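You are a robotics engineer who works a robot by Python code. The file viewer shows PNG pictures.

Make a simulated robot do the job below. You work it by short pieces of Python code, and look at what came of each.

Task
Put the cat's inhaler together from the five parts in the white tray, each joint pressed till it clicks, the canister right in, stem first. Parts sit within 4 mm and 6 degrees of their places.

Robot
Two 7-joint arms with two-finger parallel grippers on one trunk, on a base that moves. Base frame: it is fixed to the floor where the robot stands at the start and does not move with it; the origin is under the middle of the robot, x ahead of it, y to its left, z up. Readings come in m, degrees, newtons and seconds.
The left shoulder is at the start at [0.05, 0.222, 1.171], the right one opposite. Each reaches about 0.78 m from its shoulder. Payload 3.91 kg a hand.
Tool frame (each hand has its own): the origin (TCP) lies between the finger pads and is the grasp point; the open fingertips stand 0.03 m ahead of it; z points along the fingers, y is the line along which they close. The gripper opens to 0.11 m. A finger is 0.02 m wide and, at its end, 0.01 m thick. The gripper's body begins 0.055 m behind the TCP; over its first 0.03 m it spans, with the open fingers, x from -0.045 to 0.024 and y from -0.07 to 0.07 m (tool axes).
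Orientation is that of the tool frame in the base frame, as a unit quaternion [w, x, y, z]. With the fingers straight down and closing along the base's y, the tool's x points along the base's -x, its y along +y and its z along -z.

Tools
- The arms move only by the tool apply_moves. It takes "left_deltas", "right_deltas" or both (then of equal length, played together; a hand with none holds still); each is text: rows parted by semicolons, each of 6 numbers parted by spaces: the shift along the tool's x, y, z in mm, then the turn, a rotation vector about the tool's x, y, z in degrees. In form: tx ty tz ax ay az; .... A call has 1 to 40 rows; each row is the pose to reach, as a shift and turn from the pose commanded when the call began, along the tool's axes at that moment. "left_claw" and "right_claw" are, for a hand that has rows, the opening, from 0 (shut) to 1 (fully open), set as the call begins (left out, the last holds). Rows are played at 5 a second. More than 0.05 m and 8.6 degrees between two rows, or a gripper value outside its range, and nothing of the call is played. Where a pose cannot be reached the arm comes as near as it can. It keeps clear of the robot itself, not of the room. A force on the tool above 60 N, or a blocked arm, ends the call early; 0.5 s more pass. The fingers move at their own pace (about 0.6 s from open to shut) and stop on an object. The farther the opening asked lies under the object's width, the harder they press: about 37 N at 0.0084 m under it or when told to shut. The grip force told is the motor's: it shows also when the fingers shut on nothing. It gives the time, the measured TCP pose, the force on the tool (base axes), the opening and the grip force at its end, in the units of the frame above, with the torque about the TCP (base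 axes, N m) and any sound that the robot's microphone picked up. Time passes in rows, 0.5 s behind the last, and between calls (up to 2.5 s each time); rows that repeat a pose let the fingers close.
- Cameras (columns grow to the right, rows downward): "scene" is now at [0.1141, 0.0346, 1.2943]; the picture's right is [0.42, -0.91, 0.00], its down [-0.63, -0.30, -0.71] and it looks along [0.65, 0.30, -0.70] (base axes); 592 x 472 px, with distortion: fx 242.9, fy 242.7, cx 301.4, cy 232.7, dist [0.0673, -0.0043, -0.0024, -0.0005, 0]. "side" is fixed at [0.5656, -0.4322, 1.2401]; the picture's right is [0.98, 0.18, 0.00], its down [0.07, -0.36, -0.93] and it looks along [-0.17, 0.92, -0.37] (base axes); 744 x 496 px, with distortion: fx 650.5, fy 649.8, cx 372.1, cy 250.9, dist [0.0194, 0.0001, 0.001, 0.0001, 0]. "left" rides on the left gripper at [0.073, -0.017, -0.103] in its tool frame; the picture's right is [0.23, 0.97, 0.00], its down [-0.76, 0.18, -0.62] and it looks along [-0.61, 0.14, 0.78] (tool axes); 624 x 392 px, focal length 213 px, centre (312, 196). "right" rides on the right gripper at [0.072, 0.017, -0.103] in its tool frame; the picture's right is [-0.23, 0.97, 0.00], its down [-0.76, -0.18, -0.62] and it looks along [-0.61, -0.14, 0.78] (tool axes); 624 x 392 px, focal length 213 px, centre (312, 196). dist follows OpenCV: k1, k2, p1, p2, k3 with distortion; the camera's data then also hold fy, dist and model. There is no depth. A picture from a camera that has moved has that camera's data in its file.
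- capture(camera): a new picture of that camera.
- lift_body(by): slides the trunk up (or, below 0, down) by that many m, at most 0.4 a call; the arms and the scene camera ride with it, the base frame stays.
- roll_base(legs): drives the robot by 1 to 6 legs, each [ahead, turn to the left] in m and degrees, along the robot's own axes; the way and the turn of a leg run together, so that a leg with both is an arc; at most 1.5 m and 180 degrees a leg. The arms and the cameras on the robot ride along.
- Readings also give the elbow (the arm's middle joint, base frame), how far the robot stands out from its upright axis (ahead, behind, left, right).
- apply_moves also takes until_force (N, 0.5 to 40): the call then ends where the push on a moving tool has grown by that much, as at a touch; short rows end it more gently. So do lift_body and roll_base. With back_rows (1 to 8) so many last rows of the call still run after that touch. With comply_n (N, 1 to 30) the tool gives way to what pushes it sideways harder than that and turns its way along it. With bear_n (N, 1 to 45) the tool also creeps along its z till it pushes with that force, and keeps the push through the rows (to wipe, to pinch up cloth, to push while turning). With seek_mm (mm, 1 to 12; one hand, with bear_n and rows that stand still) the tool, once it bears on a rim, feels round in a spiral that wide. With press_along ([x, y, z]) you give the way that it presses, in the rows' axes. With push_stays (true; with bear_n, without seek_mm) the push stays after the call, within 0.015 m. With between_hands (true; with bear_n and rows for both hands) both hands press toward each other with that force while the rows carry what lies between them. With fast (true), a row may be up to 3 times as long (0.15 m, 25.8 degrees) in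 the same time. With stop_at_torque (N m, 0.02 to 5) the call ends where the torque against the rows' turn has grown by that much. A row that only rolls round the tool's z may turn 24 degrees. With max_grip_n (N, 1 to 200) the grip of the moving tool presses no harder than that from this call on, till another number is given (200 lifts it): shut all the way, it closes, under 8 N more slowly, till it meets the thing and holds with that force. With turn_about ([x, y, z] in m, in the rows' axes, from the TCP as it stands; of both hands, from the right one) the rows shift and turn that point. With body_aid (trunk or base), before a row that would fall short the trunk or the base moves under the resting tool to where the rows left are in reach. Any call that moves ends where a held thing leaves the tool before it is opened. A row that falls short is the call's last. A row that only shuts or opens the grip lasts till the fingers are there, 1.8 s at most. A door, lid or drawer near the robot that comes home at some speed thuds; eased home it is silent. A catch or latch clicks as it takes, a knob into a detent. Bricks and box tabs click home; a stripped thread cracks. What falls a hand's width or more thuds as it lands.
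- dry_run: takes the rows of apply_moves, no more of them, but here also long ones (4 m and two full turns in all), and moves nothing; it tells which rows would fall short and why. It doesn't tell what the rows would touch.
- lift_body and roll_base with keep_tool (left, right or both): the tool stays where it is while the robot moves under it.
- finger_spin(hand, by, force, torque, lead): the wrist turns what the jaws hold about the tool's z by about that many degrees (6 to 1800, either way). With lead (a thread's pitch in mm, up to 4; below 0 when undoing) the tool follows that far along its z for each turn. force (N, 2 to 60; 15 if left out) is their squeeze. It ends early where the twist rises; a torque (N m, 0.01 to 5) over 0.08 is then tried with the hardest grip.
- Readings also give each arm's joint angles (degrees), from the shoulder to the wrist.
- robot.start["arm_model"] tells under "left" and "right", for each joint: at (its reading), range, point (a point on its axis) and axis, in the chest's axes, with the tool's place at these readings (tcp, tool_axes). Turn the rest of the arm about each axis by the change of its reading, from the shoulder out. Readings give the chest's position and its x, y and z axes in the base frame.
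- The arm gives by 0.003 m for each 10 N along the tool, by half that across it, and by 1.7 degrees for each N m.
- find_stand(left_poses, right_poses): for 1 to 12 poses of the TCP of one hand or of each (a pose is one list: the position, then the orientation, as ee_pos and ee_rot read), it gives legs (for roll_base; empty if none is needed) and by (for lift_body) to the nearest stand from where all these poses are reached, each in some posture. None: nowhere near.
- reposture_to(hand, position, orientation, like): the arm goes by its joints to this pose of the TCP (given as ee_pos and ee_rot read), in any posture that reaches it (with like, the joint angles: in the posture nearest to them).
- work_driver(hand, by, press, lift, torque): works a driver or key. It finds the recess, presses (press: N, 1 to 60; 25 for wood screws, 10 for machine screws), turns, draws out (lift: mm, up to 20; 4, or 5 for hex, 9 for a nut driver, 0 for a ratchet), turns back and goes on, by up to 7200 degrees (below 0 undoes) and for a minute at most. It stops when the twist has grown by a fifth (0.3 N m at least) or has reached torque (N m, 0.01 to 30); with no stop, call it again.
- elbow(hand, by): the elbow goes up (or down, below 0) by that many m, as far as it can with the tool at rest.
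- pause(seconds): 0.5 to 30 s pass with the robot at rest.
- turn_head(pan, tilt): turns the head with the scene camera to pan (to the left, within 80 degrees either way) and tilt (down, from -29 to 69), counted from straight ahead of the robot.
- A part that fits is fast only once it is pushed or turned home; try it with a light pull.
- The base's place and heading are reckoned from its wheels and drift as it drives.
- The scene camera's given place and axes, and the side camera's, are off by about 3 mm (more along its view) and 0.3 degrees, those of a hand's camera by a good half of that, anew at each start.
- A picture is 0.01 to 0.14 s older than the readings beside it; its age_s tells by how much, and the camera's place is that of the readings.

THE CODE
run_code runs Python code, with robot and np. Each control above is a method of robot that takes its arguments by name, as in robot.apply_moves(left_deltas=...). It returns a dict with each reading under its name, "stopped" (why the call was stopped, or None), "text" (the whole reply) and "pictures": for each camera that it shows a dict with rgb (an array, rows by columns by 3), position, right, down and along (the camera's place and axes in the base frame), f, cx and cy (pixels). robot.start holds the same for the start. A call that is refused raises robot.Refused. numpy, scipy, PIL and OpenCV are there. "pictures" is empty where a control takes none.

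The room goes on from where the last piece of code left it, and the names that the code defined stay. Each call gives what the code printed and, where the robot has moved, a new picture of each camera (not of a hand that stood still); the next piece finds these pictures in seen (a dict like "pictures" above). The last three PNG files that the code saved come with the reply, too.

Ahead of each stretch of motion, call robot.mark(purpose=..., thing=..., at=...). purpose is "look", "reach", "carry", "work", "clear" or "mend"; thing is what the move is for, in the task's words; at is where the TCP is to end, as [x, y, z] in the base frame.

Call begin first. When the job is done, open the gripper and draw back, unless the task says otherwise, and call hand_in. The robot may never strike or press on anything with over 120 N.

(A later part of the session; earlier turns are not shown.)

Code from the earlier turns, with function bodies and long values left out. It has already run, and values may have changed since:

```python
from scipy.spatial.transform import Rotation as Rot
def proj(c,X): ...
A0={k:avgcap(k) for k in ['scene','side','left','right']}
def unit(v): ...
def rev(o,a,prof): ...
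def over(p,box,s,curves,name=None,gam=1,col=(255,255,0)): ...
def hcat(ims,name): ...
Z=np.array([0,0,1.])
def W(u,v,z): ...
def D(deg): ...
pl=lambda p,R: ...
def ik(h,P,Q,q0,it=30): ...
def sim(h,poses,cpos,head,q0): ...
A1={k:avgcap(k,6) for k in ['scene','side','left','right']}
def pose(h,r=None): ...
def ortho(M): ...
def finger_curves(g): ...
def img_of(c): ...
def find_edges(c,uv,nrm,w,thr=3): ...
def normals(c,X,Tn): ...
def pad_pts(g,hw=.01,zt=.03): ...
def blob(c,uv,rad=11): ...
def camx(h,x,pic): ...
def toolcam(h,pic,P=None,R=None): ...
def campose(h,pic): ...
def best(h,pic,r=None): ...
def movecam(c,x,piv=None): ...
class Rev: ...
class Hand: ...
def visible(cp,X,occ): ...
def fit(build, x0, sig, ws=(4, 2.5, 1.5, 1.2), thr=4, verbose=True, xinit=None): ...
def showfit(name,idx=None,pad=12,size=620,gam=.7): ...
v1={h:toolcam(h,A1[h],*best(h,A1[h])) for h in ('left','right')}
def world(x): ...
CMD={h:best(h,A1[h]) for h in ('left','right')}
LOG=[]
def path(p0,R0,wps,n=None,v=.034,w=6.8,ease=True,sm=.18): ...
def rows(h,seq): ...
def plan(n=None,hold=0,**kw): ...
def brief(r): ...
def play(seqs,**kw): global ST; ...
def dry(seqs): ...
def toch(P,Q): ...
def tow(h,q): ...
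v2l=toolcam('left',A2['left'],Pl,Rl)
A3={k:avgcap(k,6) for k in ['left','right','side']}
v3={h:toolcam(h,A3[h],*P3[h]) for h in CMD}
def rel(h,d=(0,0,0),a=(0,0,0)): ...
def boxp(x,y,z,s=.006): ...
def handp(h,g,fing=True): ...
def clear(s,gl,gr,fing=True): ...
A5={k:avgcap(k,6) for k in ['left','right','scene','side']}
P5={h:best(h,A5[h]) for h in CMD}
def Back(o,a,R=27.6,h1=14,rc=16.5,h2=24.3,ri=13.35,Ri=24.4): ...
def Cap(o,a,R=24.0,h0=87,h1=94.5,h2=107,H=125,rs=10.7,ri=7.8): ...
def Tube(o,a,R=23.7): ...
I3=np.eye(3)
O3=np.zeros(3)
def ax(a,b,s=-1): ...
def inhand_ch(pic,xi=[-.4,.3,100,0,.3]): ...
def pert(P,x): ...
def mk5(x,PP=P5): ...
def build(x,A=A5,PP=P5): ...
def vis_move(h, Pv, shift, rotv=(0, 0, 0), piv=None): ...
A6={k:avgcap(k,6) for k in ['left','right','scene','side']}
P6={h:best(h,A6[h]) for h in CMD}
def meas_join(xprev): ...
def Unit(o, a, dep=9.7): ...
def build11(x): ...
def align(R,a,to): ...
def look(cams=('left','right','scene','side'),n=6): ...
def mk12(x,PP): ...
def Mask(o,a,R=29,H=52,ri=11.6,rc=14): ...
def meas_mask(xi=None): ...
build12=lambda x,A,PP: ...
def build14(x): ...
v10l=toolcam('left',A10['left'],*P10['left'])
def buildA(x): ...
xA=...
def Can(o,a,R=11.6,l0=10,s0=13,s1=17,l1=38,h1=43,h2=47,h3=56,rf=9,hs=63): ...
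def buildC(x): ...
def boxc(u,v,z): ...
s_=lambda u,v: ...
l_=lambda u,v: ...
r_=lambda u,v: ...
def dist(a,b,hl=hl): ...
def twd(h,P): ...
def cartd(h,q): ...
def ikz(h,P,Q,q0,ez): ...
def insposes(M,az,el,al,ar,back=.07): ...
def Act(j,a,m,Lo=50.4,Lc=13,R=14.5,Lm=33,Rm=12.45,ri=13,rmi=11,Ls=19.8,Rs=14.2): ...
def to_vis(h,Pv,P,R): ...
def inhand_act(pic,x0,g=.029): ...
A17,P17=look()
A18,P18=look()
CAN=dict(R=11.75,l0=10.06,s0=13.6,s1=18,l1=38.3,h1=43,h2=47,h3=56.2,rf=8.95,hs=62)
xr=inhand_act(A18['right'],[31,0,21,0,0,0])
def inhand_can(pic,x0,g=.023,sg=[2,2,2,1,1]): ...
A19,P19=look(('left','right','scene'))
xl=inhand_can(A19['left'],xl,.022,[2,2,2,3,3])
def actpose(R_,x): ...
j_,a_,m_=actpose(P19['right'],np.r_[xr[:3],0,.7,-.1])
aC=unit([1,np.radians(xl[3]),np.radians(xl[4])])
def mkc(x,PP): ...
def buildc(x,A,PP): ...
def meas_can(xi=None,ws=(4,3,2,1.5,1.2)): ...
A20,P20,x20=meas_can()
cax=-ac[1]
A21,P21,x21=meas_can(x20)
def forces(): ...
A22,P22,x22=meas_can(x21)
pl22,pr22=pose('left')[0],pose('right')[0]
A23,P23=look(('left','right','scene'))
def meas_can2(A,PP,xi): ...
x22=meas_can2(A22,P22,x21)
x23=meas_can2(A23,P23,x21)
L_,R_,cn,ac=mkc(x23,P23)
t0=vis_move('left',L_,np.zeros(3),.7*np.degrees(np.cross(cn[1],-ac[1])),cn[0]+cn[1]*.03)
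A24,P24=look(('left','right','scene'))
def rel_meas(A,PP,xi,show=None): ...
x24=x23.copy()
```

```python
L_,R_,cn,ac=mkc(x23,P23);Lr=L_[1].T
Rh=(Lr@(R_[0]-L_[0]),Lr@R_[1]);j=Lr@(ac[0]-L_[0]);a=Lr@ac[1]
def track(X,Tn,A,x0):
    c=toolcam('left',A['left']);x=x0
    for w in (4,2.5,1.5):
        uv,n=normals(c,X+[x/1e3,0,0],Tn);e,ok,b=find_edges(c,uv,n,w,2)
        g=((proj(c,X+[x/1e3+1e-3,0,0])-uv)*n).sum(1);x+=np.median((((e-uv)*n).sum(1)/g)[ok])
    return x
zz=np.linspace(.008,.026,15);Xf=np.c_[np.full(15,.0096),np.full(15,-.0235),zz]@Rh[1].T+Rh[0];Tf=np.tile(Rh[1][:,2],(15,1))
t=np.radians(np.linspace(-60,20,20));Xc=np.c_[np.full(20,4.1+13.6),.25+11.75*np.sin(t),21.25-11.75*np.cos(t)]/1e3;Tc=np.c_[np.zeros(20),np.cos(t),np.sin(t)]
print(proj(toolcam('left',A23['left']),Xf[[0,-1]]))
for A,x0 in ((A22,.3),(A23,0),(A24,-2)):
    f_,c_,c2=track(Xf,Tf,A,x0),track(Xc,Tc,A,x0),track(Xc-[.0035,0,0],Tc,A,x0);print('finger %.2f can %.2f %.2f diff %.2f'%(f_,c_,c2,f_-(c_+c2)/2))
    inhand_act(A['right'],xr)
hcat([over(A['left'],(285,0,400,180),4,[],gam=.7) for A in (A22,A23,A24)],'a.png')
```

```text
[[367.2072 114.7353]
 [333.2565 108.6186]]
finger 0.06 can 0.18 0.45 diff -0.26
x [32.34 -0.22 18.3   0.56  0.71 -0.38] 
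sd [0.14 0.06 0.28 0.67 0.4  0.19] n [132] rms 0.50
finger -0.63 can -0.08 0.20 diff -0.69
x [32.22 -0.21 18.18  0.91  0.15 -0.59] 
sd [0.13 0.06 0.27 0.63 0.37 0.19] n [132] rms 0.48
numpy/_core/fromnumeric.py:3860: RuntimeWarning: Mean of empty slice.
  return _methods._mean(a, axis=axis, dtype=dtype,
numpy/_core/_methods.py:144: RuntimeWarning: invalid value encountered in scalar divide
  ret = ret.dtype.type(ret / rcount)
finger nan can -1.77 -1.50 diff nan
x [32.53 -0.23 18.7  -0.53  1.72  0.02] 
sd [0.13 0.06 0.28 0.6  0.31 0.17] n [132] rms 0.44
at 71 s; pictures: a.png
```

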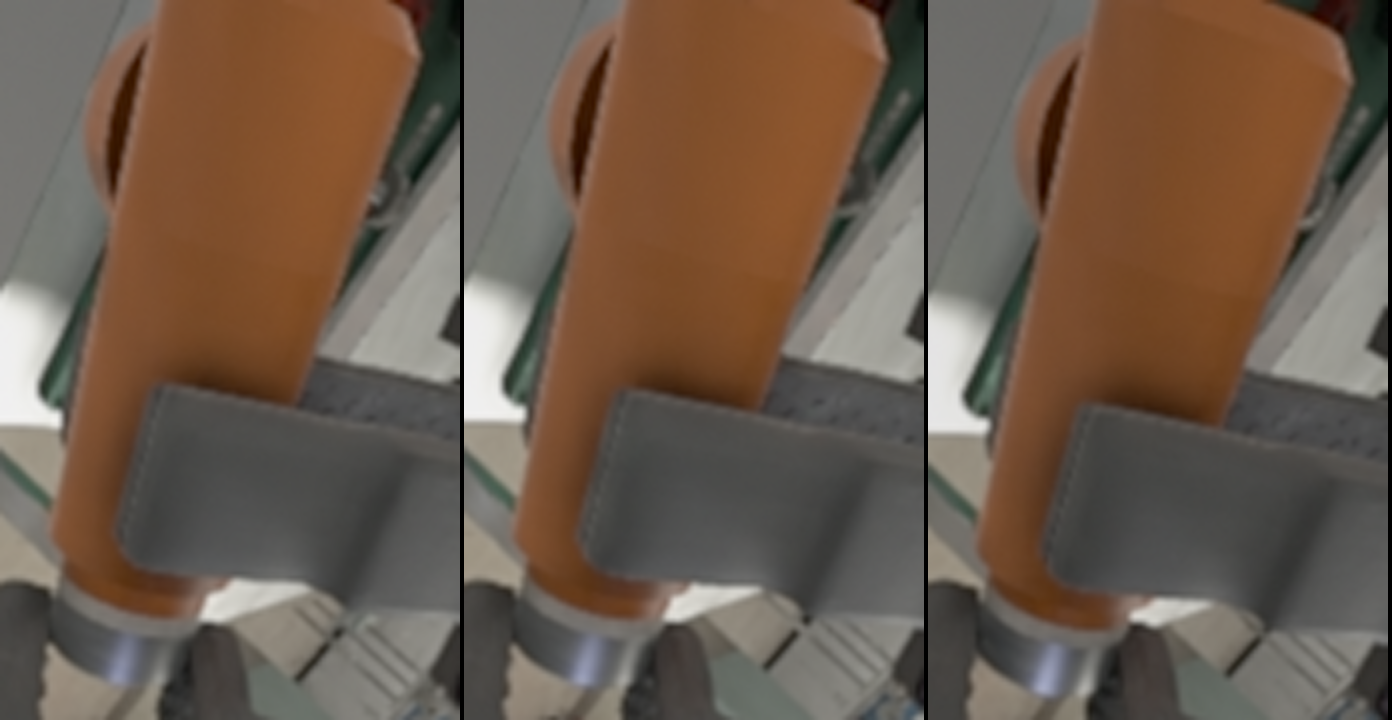

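```python
p,R=CMD['left'];t=(p-cax*.0235+R@[0,-.001,-.0002],R)
robot.mark(purpose="mend",thing="canister: ease off and centre its stem",at=t[0].tolist())
seq=[(p-cax*d/1e3,R) for d in (5,11,17,22)]+[t]
r=play({'left':seq});forces()
A25,P25=look(('left','right','scene'))
def meas_can2(A,PP,xi,bx=2.2):
    x0=np.r_[2,2,0,0,0,0,bx,.25,21.25,.75,.8,x20[11:17],3.5,-2.7,2.8,49.35,12.7]
    def b(x):
        o=buildc(x,A,PP)
        for i,(c,ps,oc) in enumerate(o):
            ps[0].circles=ps[0].circles[:3] if i!=1 else [ps[0].circles[1]];ps[0].sil=[(1,10)]
            if i==0: ps[1].circles=ps[1].circles[:1]
        return o
    x=fit(b,x0,[2]*3+[.25]*3+[1,.3,.5,.3,.7]+[.5,.3,.5,1,1,.4]+[2]*3+[.2,.2],ws=(3,2,1.5,1.2),xinit=xi)
    L_,R_,cn,ac=mkc(x,PP);M=ac[0]+ac[1]*x[20]/1e3;k=((M-cn[0])@ac[1])/(cn[1]@ac[1]);tip=cn[0]+.06*cn[1]-M;tip-=ac[1]*(tip@ac[1])
    print('base to mouth %.1f'%(k*1e3),'offset at mouth (L axes)',L_[1].T@(cn[0]+k*cn[1]-M)*1e3,'at tip',L_[1].T@tip*1e3)
    return x
x24[7:11]=x20[7:11];x25=meas_can2(A25,P25,x24);showfit('a.png',size=650)
xi=x25.copy();xi[7:11]=x20[7:11];rel_meas(A25,P25,xi)
hcat([over(A25['left'],(277,110,357,185),8,[],gam=.7),over(A25['right'],(275,160,355,225),9,[],gam=.7)],'b.png')
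```

```text
t 72.0 stopped: None
  left uvz [ 645.9  -24.2 1008.1] -cmd [-1.5 -1.4  1.1] [-0.1  -0.06 -0.03] F [ 1.4 -1.6 -0.2] M [-0.06 -0.02 -0.08] open 0.0216 28.3 q [71.7, 18.7, -74.3, 87.7, 105.5, -55.6, -115.0] elb [0.48 0.36 1.08]
  right uvz [692.8 -47.4 996.7] -cmd [-1.8  0.6  0.4] [-0.08 -0.04 -0.02] F [-1.1  1.3  1.1] M [-0.   -0.01  0.04] open 0.0278 36.8 q [73.7, 47.3, -76.9, 82.2, -48.7, 71.6, 31.7] elb [ 0.51 -0.37  1.11]
  > left joints allow a turn about the tool's z of: [50.0, -320.0]
  > chest position: [0.19, 0.0681, 1.1714]
axial 1.2 lateral [ 0.1034 -1.5849 -0.3574]
x [ 1.69  1.19 -0.5  -0.04 -0.1  -0.2   2.64 -0.01 20.29  0.64  0.37 32.27 -0.29 18.66  0.38  0.5  -0.34  2.99 -2.58  1.92 49.34 12.62] 
sd [0.25 0.48 0.24 0.25 0.18 0.23 0.22 0.14 0.35 0.28 0.57 0.11 0.06 0.22 0.57 0.29 0.19 1.44 0.25 1.28 0.2  0.18] n [79, 136, 93] rms 0.50
base to mouth 22.8 offset at mouth (L axes) [-0.0021 -0.18    0.184 ] at tip [ 0.0015  0.1029 -0.1231]
x [ 1.85  0.13 21.21  0.69  0.81 26.87  0.32 18.64 -0.36  0.01] 
sd [0.3  0.15 0.46 0.28 0.48 0.2  0.12 0.62 0.19 0.71] n [158] rms 0.45
protrusion 25.02
at 72 s; pictures: scene, right, left, side, a.png, b.png
```

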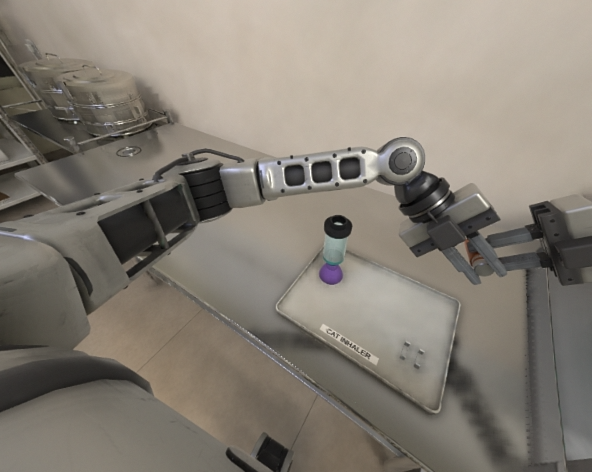

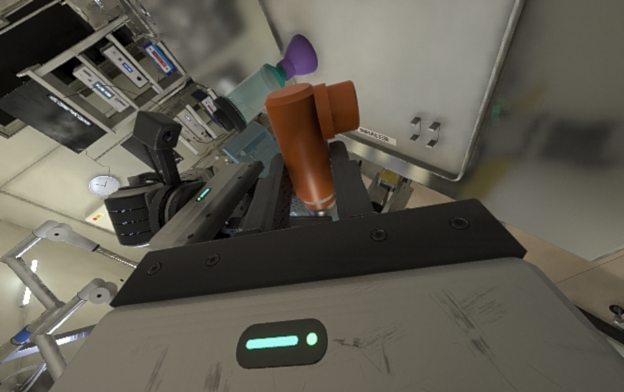

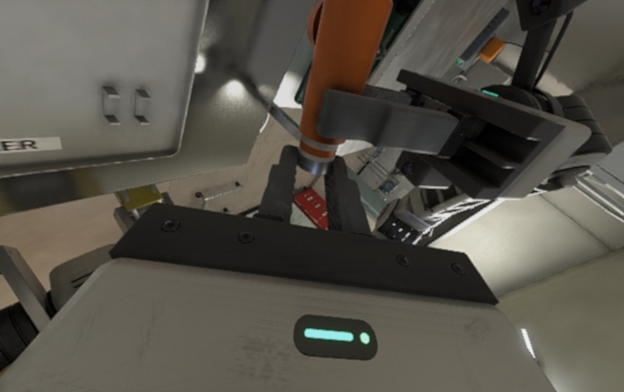

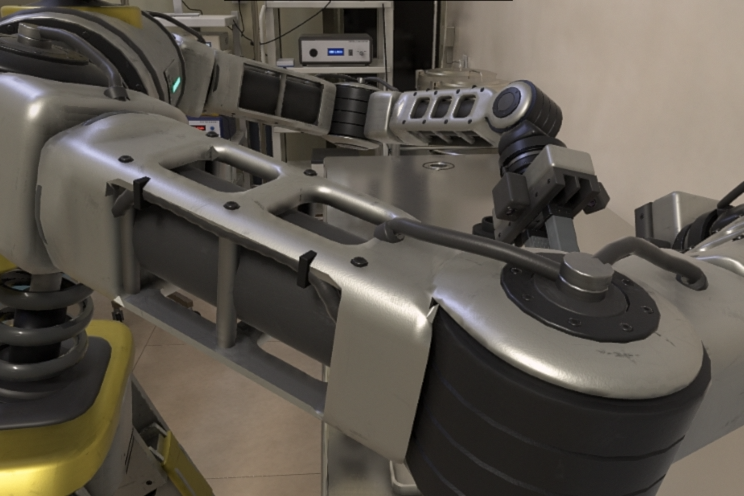

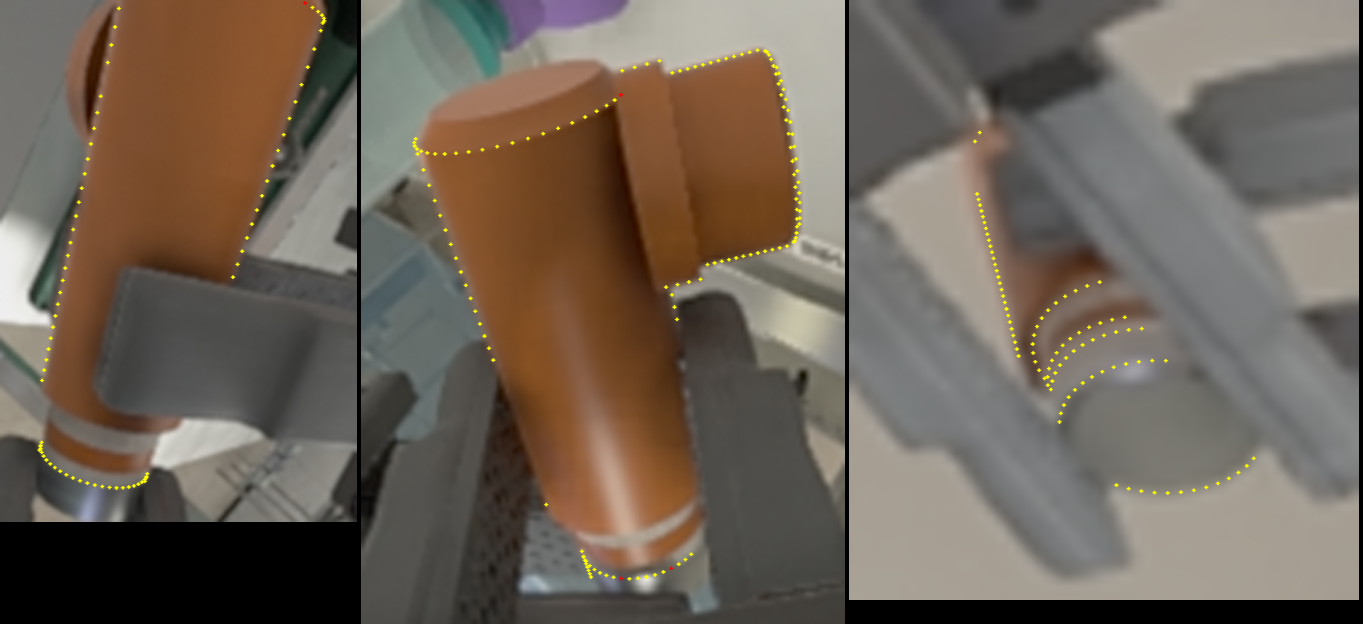

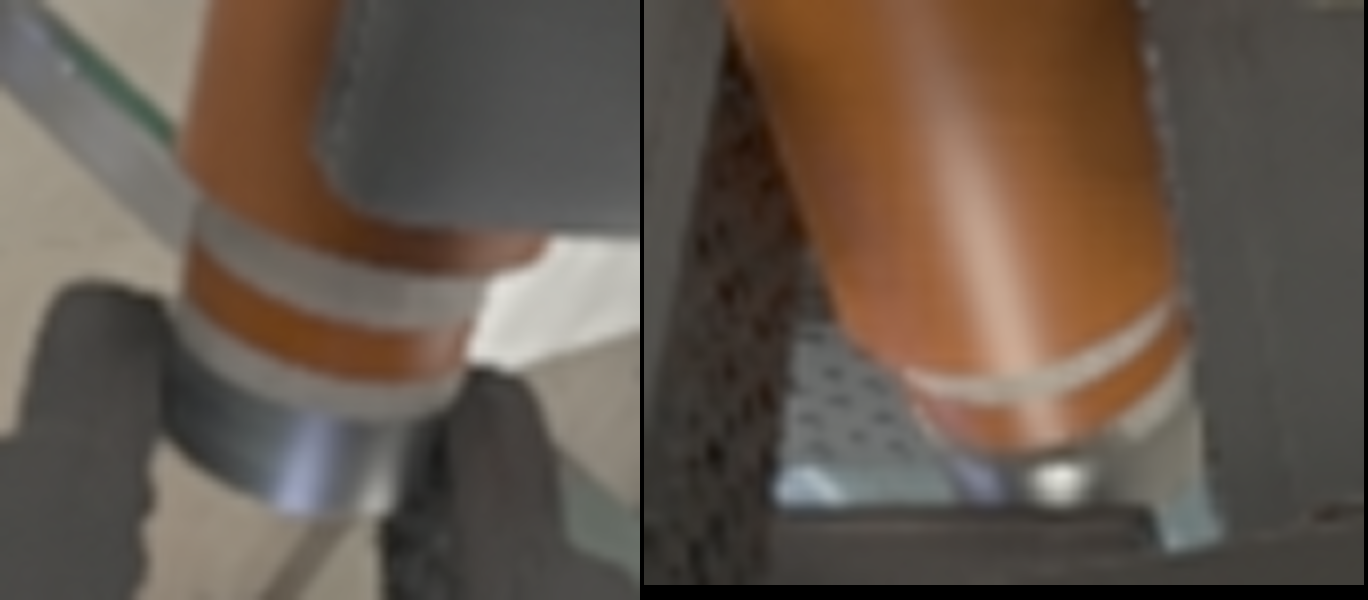

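```python
p,R=CMD['left'];p=p+R@[0,0,.0003]
robot.mark(purpose="work",thing="push the canister right into the actuator till it clicks",at=(p+cax*.012).tolist())
r=play({'left':[(p+cax*d/1e3,R) for d in np.arange(2,16.1,2)]},left_claw=0,max_grip_n=200,until_force=18);forces()
A26,P26=look(('left','right','scene'))
xi=x23.copy();xi[6]=2;xi[7:11]=x20[7:11];rel_meas(A26,P26,xi)
hcat([over(A['left'],(277,110,357,185),8,[],gam=.7) for A in (A24,A26)],'a.png')
```

```text
t 73.9 stopped: None
  left uvz [ 656.6  -24.3 1005.6] -cmd [-6.1 -3.2  2.8] [-0.39  0.2  -0.78] F [-12.   -1.5   5.7] M [-0.08  0.03 -0.15] open 0.0215 36.4 q [71.3, 16.9, -73.4, 83.6, 106.9, -57.4, -118.4] elb [0.49 0.35 1.08]
  right uvz [699.3 -50.9 994.9] -cmd [ 4.7 -2.9 -1.4] [-0.5  -0.41 -1.07] F [12.3  0.8 -5.5] M [-0.07 -0.12 -0.18] open 0.0278 36.9 q [73.7, 47.3, -77.0, 81.7, -49.2, 71.1, 31.8] elb [ 0.51 -0.37  1.11]
  > left joints allow a turn about the tool's z of: [50.0, -320.0]
  > chest position: [0.1901, 0.0682, 1.1714]
axial -13.2 lateral [0.5491 0.4008 2.314 ]
x [ 1.8   0.17 21.23  0.71  0.84 21.35  0.16 19.8   0.07 -1.13] 
sd [0.3  0.14 0.46 0.28 0.48 0.34 0.13 0.65 0.2  0.74] n [152] rms 0.52
protrusion 19.55
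at 74 s; pictures: scene, right, left, side, a.png
```

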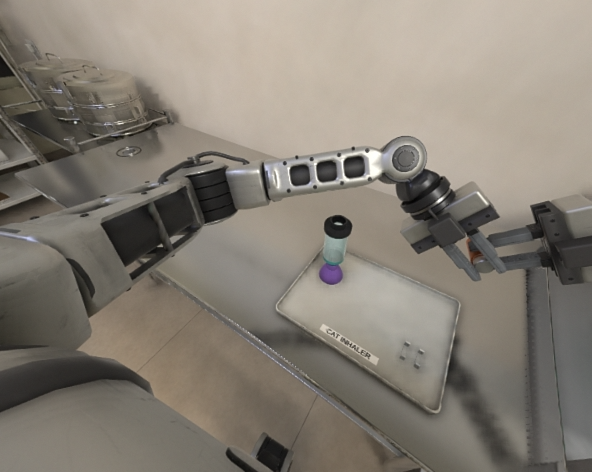

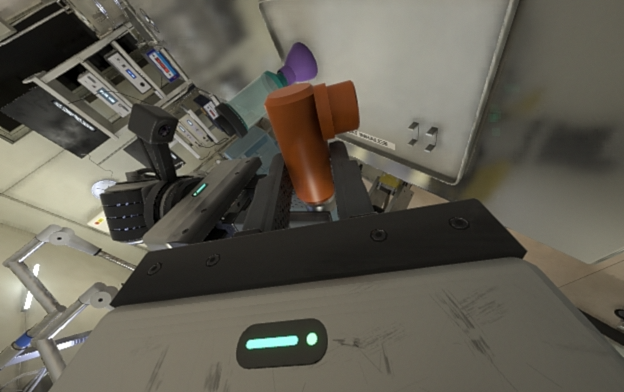

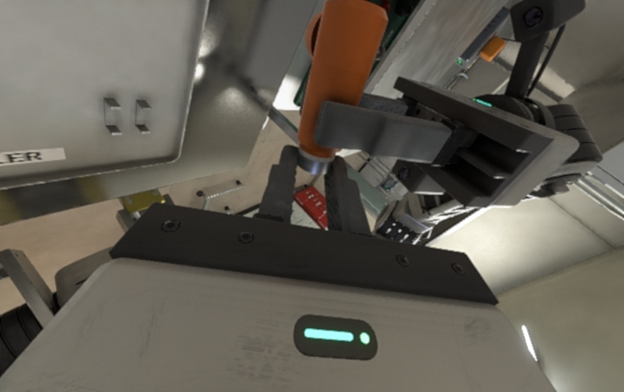

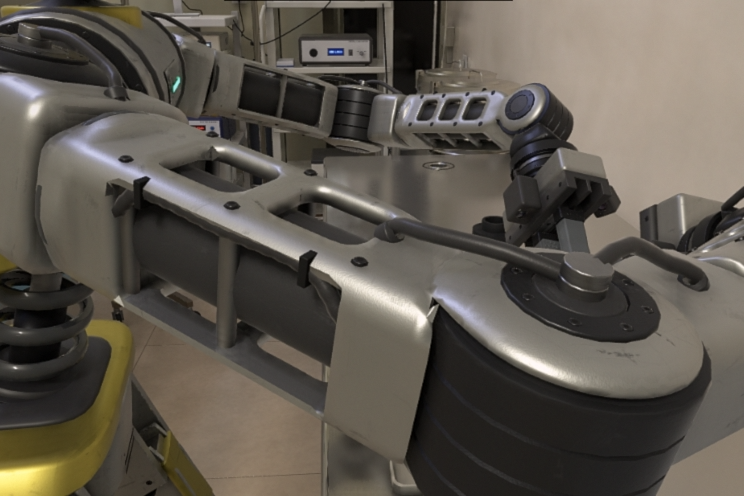

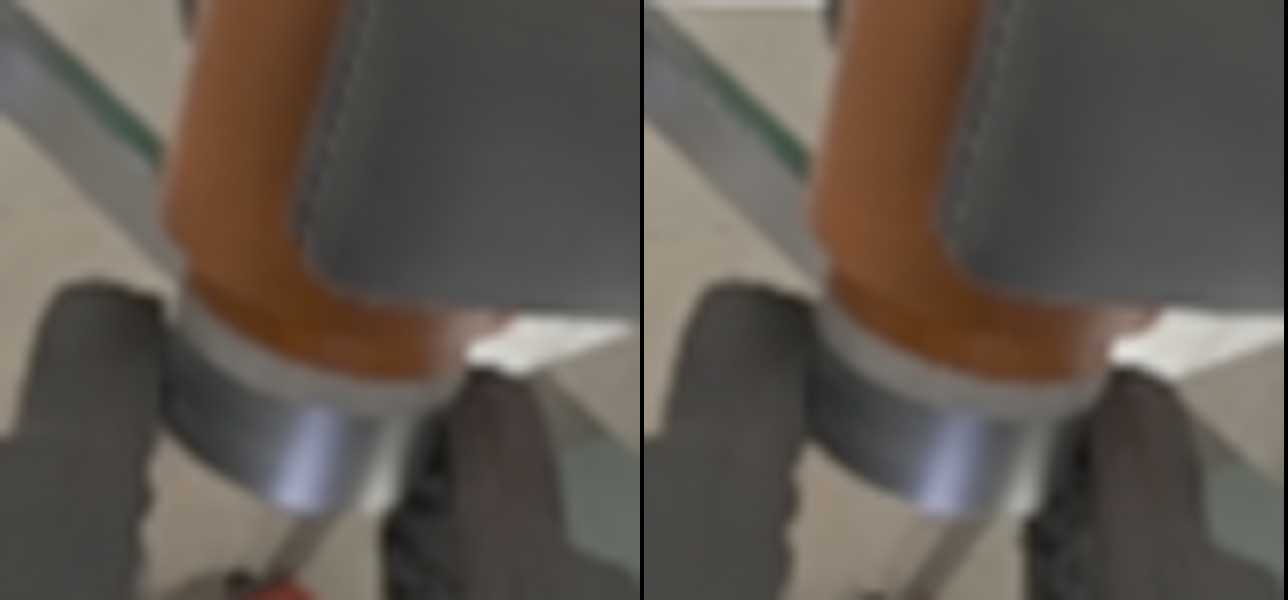

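```python
p,R=CMD['left'];p=p+Z*.0004
r=play({'left':[(p+cax*d/1e3,R) for d in np.arange(2,14.1,2)]},until_force=22);forces()
A27,P27=look(('left','right','scene'))
hcat([over(A['left'],(277,110,357,185),8,[],gam=.7) for A in (A26,A27)],'a.png')
inhand_act(A27['right'],xr)
```

```text
t 75.8 stopped: None
  left uvz [ 666.1  -25.9 1003.6] -cmd [-10.1  -6.4   3.9] [-0.68  0.92 -2.15] F [-26.1  -3.7   8. ] M [-0.19  0.23 -0.43] open 0.0216 36.7 q [71.0, 15.1, -72.4, 79.5, 108.8, -59.7, -121.9] elb [0.49 0.34 1.08]
  right uvz [703.3 -51.1 994.3] -cmd [ 8.7 -3.  -2. ] [-0.55 -1.16 -1.97] F [26.7  2.4 -8.7] M [-0.06 -0.33 -0.32] open 0.0278 36.7 q [73.8, 47.3, -76.9, 81.2, -49.7, 70.4, 31.6] elb [ 0.51 -0.37  1.11]
  > left joints allow a turn about the tool's z of: [50.0, -320.0]
  > chest position: [0.1901, 0.0682, 1.1714]
axial -27.8 lateral [0.3397 0.2536 1.4344]
x [32.49 -0.12 18.86 -0.35  1.54  0.18] 
sd [0.14 0.07 0.3  0.63 0.32 0.18] n [132] rms 0.46
at 76 s; pictures: scene, right, left, side, a.png
```

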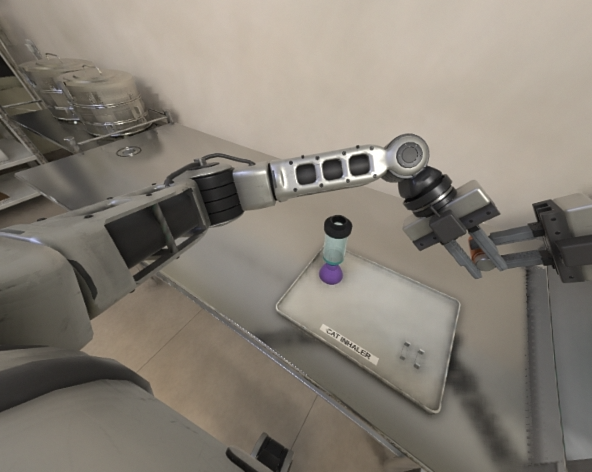

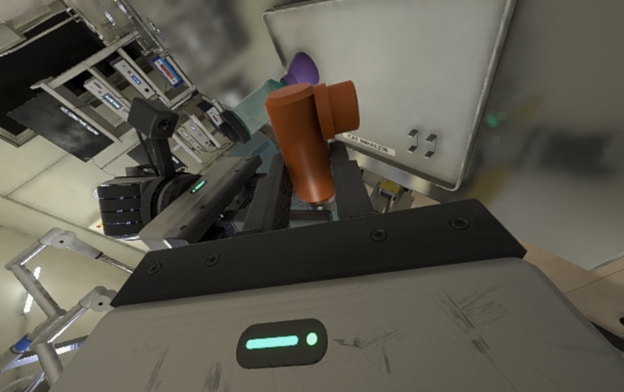

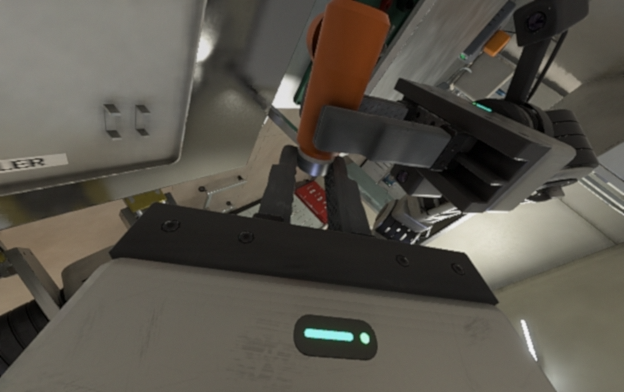

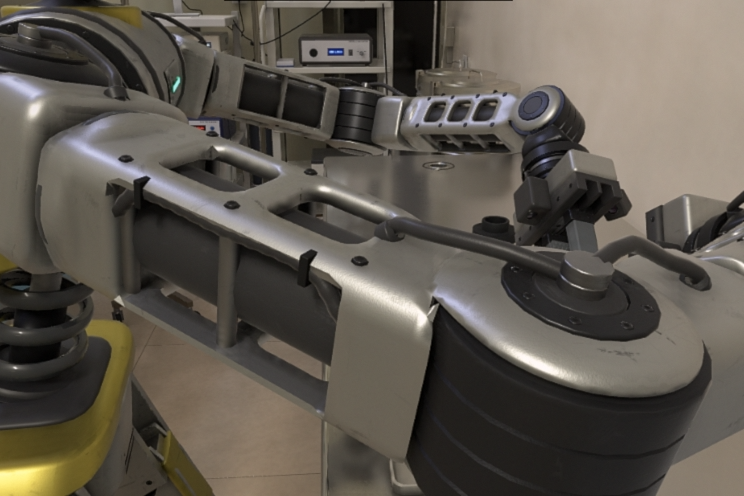

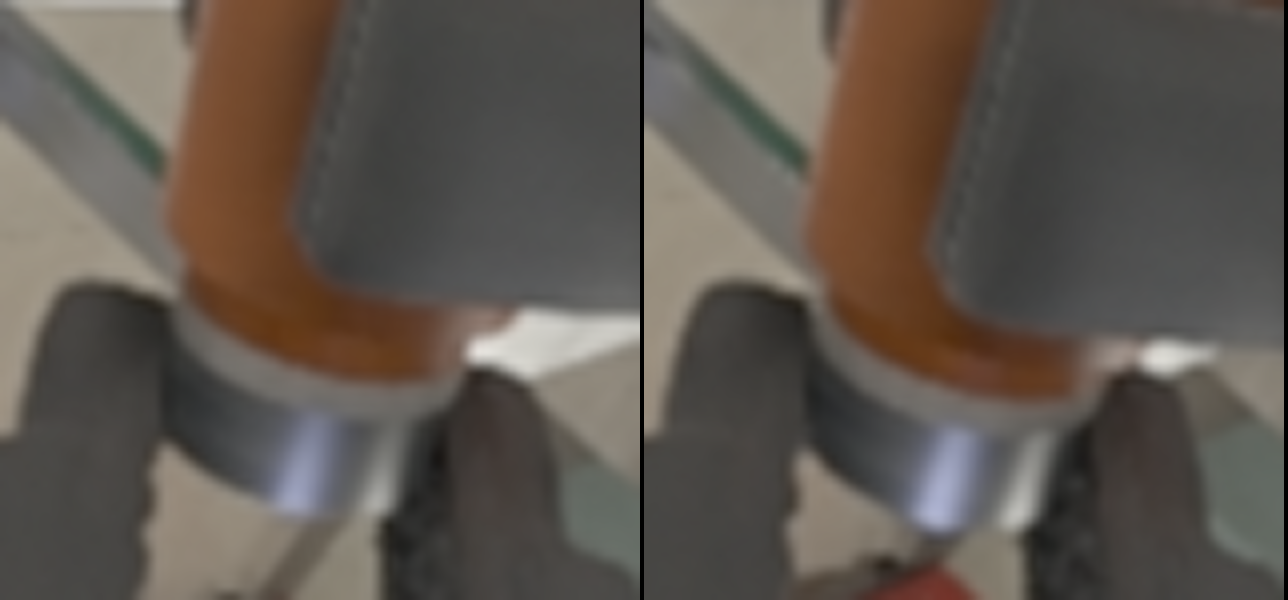

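```python
def enh(pic,box,s,lo,hi,ch=0,curves=[],cam=None):
    x0,y0,x1,y1=box;im=img_of(pic)[y0:y1,x0:x1,ch];im=np.clip((im-lo)/(hi-lo),0,1)*255
    p=dict(cam or pic);f=np.zeros(pic['rgb'].shape,np.float32);f[y0:y1,x0:x1]=im[...,None];p['fl']=f
    return over(p,box,s,curves)
aj0=W(*xA[:3]/1e3);aa0=D(xA[3]);M0=aj0+aa0*.0504
views=[('A5',toolcam('left',A5['left'],*P5['left'])),('A6',toolcam('left',A6['left'],*P6['left'])),('A10',v10l),('A2',v2l),('A3',v3['left']),('A1',v1['left']),('A17',toolcam('left',A17['left'],*P17['left'])),('A18s',A18['scene'])]
ims=[]
for nm,c in views:
    Mx,ax_=(M0,aa0) if nm!='A18s' else (j_+a_*.0494,a_)
    d=unit(c['position']-Mx);uv=proj(c,Mx)[0];print(nm,'angle off bore axis',np.degrees(np.arccos(d@ax_)).round(),uv)
    if nm in ('A3','A1','A18s'):
        h=30 if nm=='A3' else 18;u,v=uv.astype(int);ims.append(enh(c,(max(0,u-h),v-h,u+h,v+h),240//h,10,130))
hcat(ims,'a.png')
# seam on the body
L_,R_,cn,ac=mkc(x23,P23);c=toolcam('left',A23['left'],*L_);Mx=ac[0]+ac[1]*.0494
hcat([enh(A23['left'],(295,0,400,175),5,70,150),enh(A23['left'],(295,0,400,175),5,70,150,curves=rev(Mx,-ac[1],[(0,14.5),(30,14.5),(40,14.5),(50,14.5)]),cam=c)],'b.png')
hcat([enh(A0['side'],(520,420,570,465),12,20,160),enh(A1['scene'],(420,308,444,330),24,20,200)],'c.png')
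```

```text
A5 angle off bore axis 40.0 [451.9133 175.0598]
A6 angle off bore axis 42.0 [455.5591 180.0284]
A10 angle off bore axis 43.0 [465.2525 188.9011]
A2 angle off bore axis 42.0 [115.769  154.8133]
A3 angle off bore axis 33.0 [ 59.6473 189.6765]
A1 angle off bore axis 37.0 [ 7.9489 91.8102]
A17 angle off bore axis 64.0 [182.9497  46.6156]
A18s angle off bore axis 31.0 [484.5885 259.6825]
at 76 s; pictures: a.png, b.png, c.png
```

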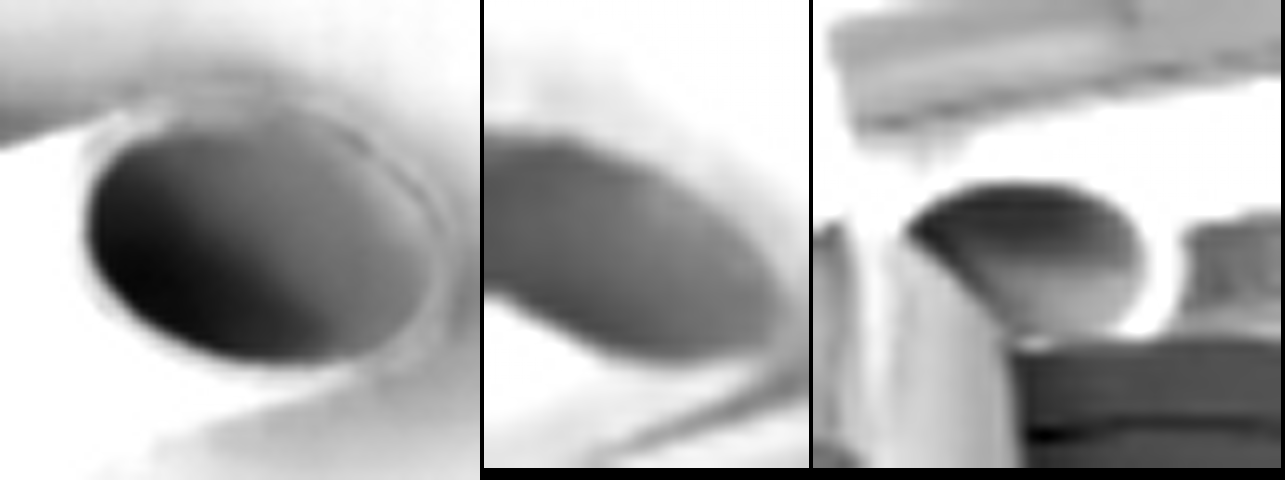

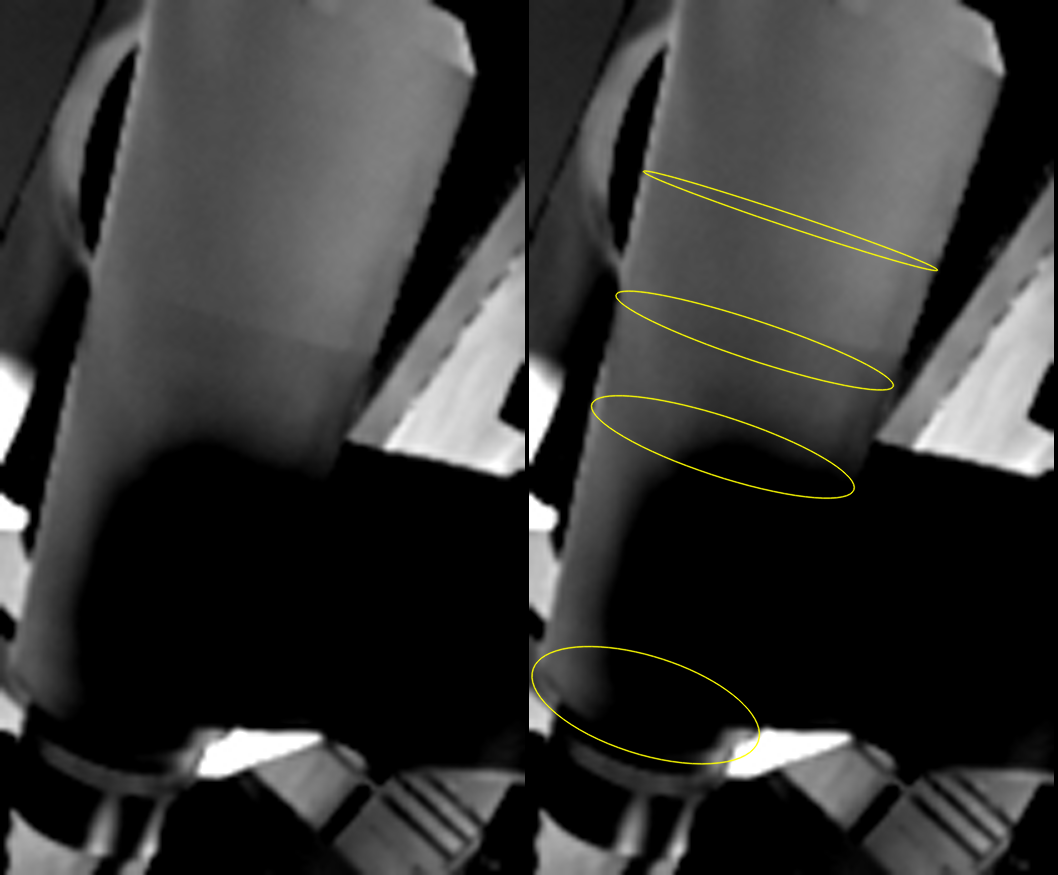

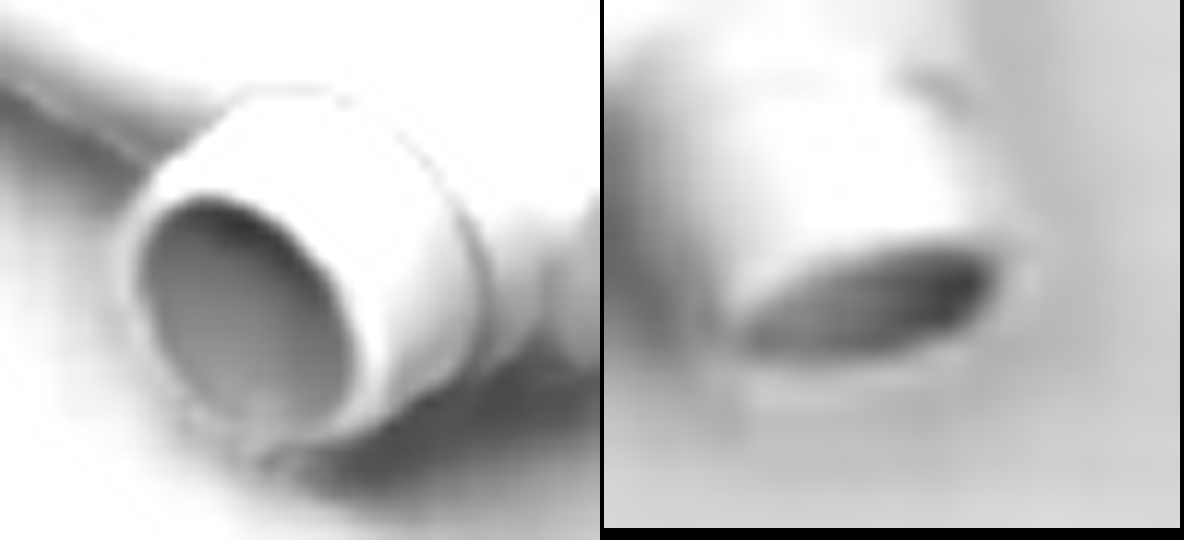

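```python
for lg,bx in zip([l[1] for l in LOG[-7:]],(4.1,4.1,3.9,2.2,2,1.9,.3)):
    pL,RL_=pose('left',lg);pR,RR_=pose('right',lg)
    FL_=RL_.T@lg['left_contact_force'];ML=RL_.T@lg['left_moment'];tipl=np.array([bx+60,1.0,22])/1e3
    FR=RR_.T@lg['right_contact_force'];MR=RR_.T@lg['right_moment'];tipr=np.array([32.3-6.4,-.3,18.7])/1e3
    Q=RL_.T@RR_
    print('F',(FL_-Q@FR)/2,'M tip by L',ML-np.cross(tipl,FL_),'by R',-Q@(MR-np.cross(tipr,FR)))
for l in LOG: 
    if 'heard' in l[1]['text']: print(l[1]['time_s'],[k for k in l[1]['text'].split('\n') if 'heard' in k])
c=toolcam('left',A19['left']);cur=rev(xl[:3]/1e3,aC,[(56.2,9),(60,1.5),(62,1.5),(43,11.6),(46,9)])
hcat([over(c,(305,48,370,120),9,[],gam=.7),over(c,(305,48,370,120),9,cur,gam=.7)],'a.png')
hcat([enh(A27['left'],(295,0,400,175),4,70,150),enh(A25['right'],(260,75,365,210),5,40,170),enh(A3['right'],(165,90,270,172),4,110,200)],'b.png')
```

```text
F [-2.0466 -2.645   0.2653] M tip by L [ 0.0017 -0.0125  0.0971] by R [0.0078 0.0036 0.133 ]
F [-7.6028 -0.1059 -0.2159] M tip by L [-0.0201  0.0426 -0.0482] by R [-0.0007  0.0602  0.0157]
F [-18.711    0.2527  -0.4495] M tip by L [-0.0112  0.0439 -0.0192] by R [-0.0052  0.0169  0.0224]
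F [-22.8309  -0.4802  -1.3942] M tip by L [ 0.0184 -0.0374  0.0713] by R [-0.0041 -0.0667  0.0312]
F [1.1305 0.6904 1.5101] M tip by L [-0.0127 -0.0083 -0.0069] by R [ 0.0427  0.0132 -0.0107]
F [-13.207    1.5839  -1.8676] M tip by L [ 0.0123  0.0342 -0.0615] by R [-0.0045 -0.0259 -0.0007]
F [-27.8266   0.94    -0.6328] M tip by L [-0.0184  0.0958 -0.0187] by R [-0.014  -0.1155  0.0081]
26.1 ['heard: snap']
39.2 ['heard: snap']
at 76 s; pictures: a.png, b.png
```

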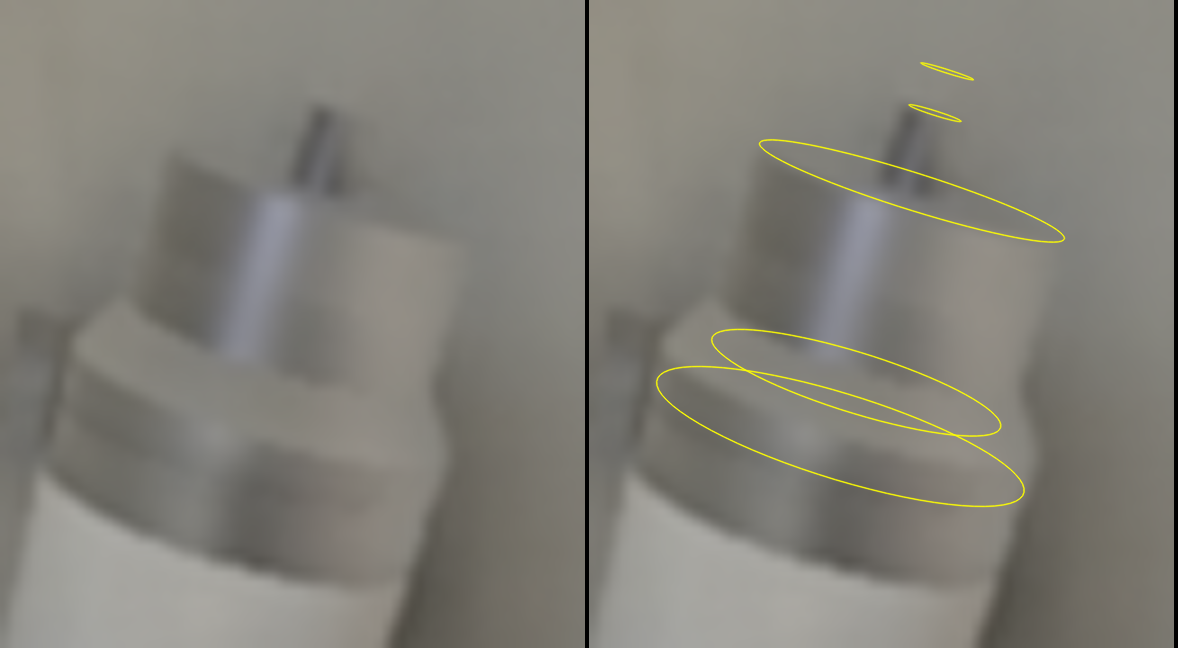

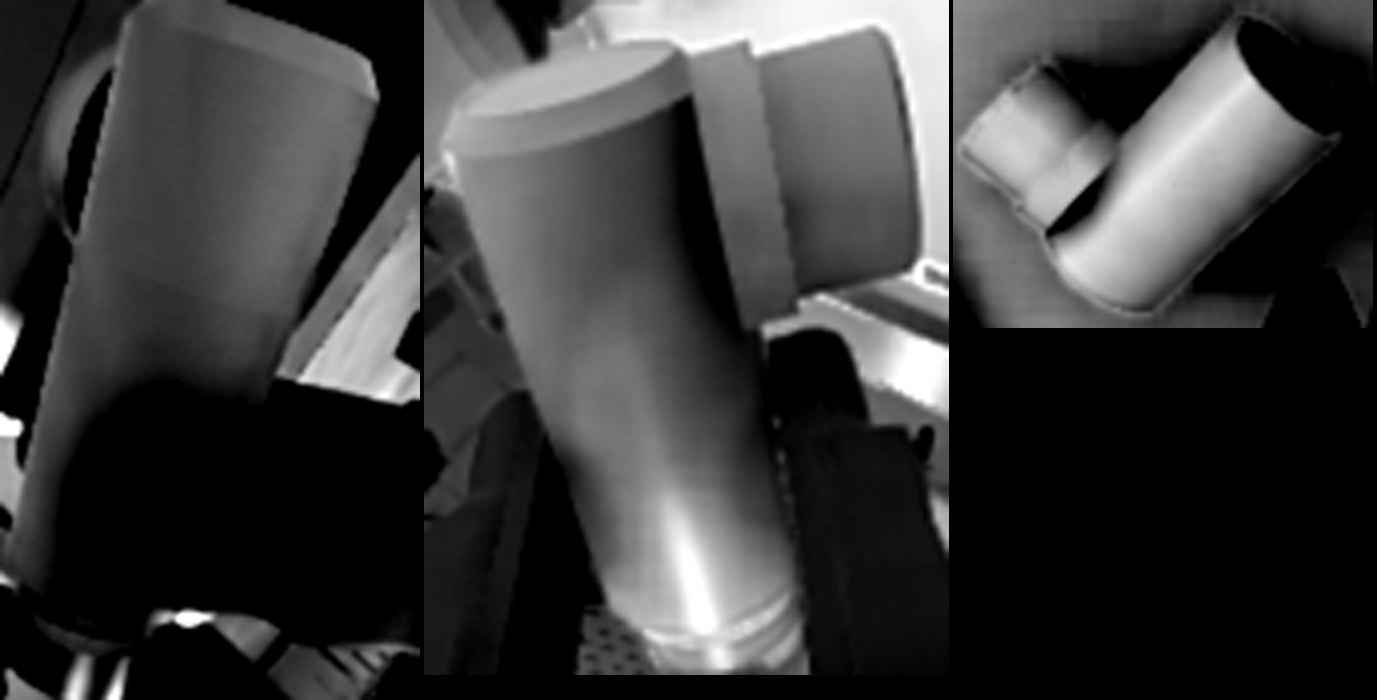

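```python
p,R=CMD['left'];seq=[(p-cax*d/1e3,R) for d in (6,12,16)];p0=seq[-1][0]
for k,rad in enumerate((1.2,2,2,2,2,1.5,1,0)):
    an=k*np.pi/2.5;dy,dz=rad*np.cos(an),rad*np.sin(an)
    Q=Rot.from_rotvec(np.array([0,-dz,dy])*.5/60).as_matrix();piv=np.array([0,0,.021])
    seq.append((p0+R@(piv-Q@piv+np.array([0,dy,dz])*.5/1e3),R@Q))
r=play({'left':seq});forces()
A28,P28=look(('left','right','scene'))
hcat([over(A['left'],(277,110,357,185),8,[],gam=.7) for A in (A27,A28)],'a.png')
```

```text
t 78.3 stopped: None
  left uvz [ 658.6  -23.7 1004.8] -cmd [-2.2 -2.3  1.1] [-0.24  0.15 -0.38] F [-5.8 -2.6  1.1] M [-0.07  0.06 -0.13] open 0.0215 37.0 q [70.7, 16.8, -72.6, 83.4, 106.1, -57.8, -118.3] elb [0.48 0.35 1.08]
  right uvz [696.7 -49.4 995.3] -cmd [ 2.1 -1.4 -1. ] [-0.27 -0.31 -0.54] F [ 6.1  2.  -2.4] M [-0.01 -0.11 -0.06] open 0.0278 37.0 q [73.7, 47.3, -76.9, 81.9, -48.9, 71.3, 31.7] elb [ 0.51 -0.37  1.11]
  > left joints allow a turn about the tool's z of: [50.0, -320.0]
  > chest position: [0.1901, 0.0682, 1.1714]
axial -6.4 lateral [ 0.2269 -1.509   0.1563]
at 78 s; pictures: scene, right, left, side, a.png
```

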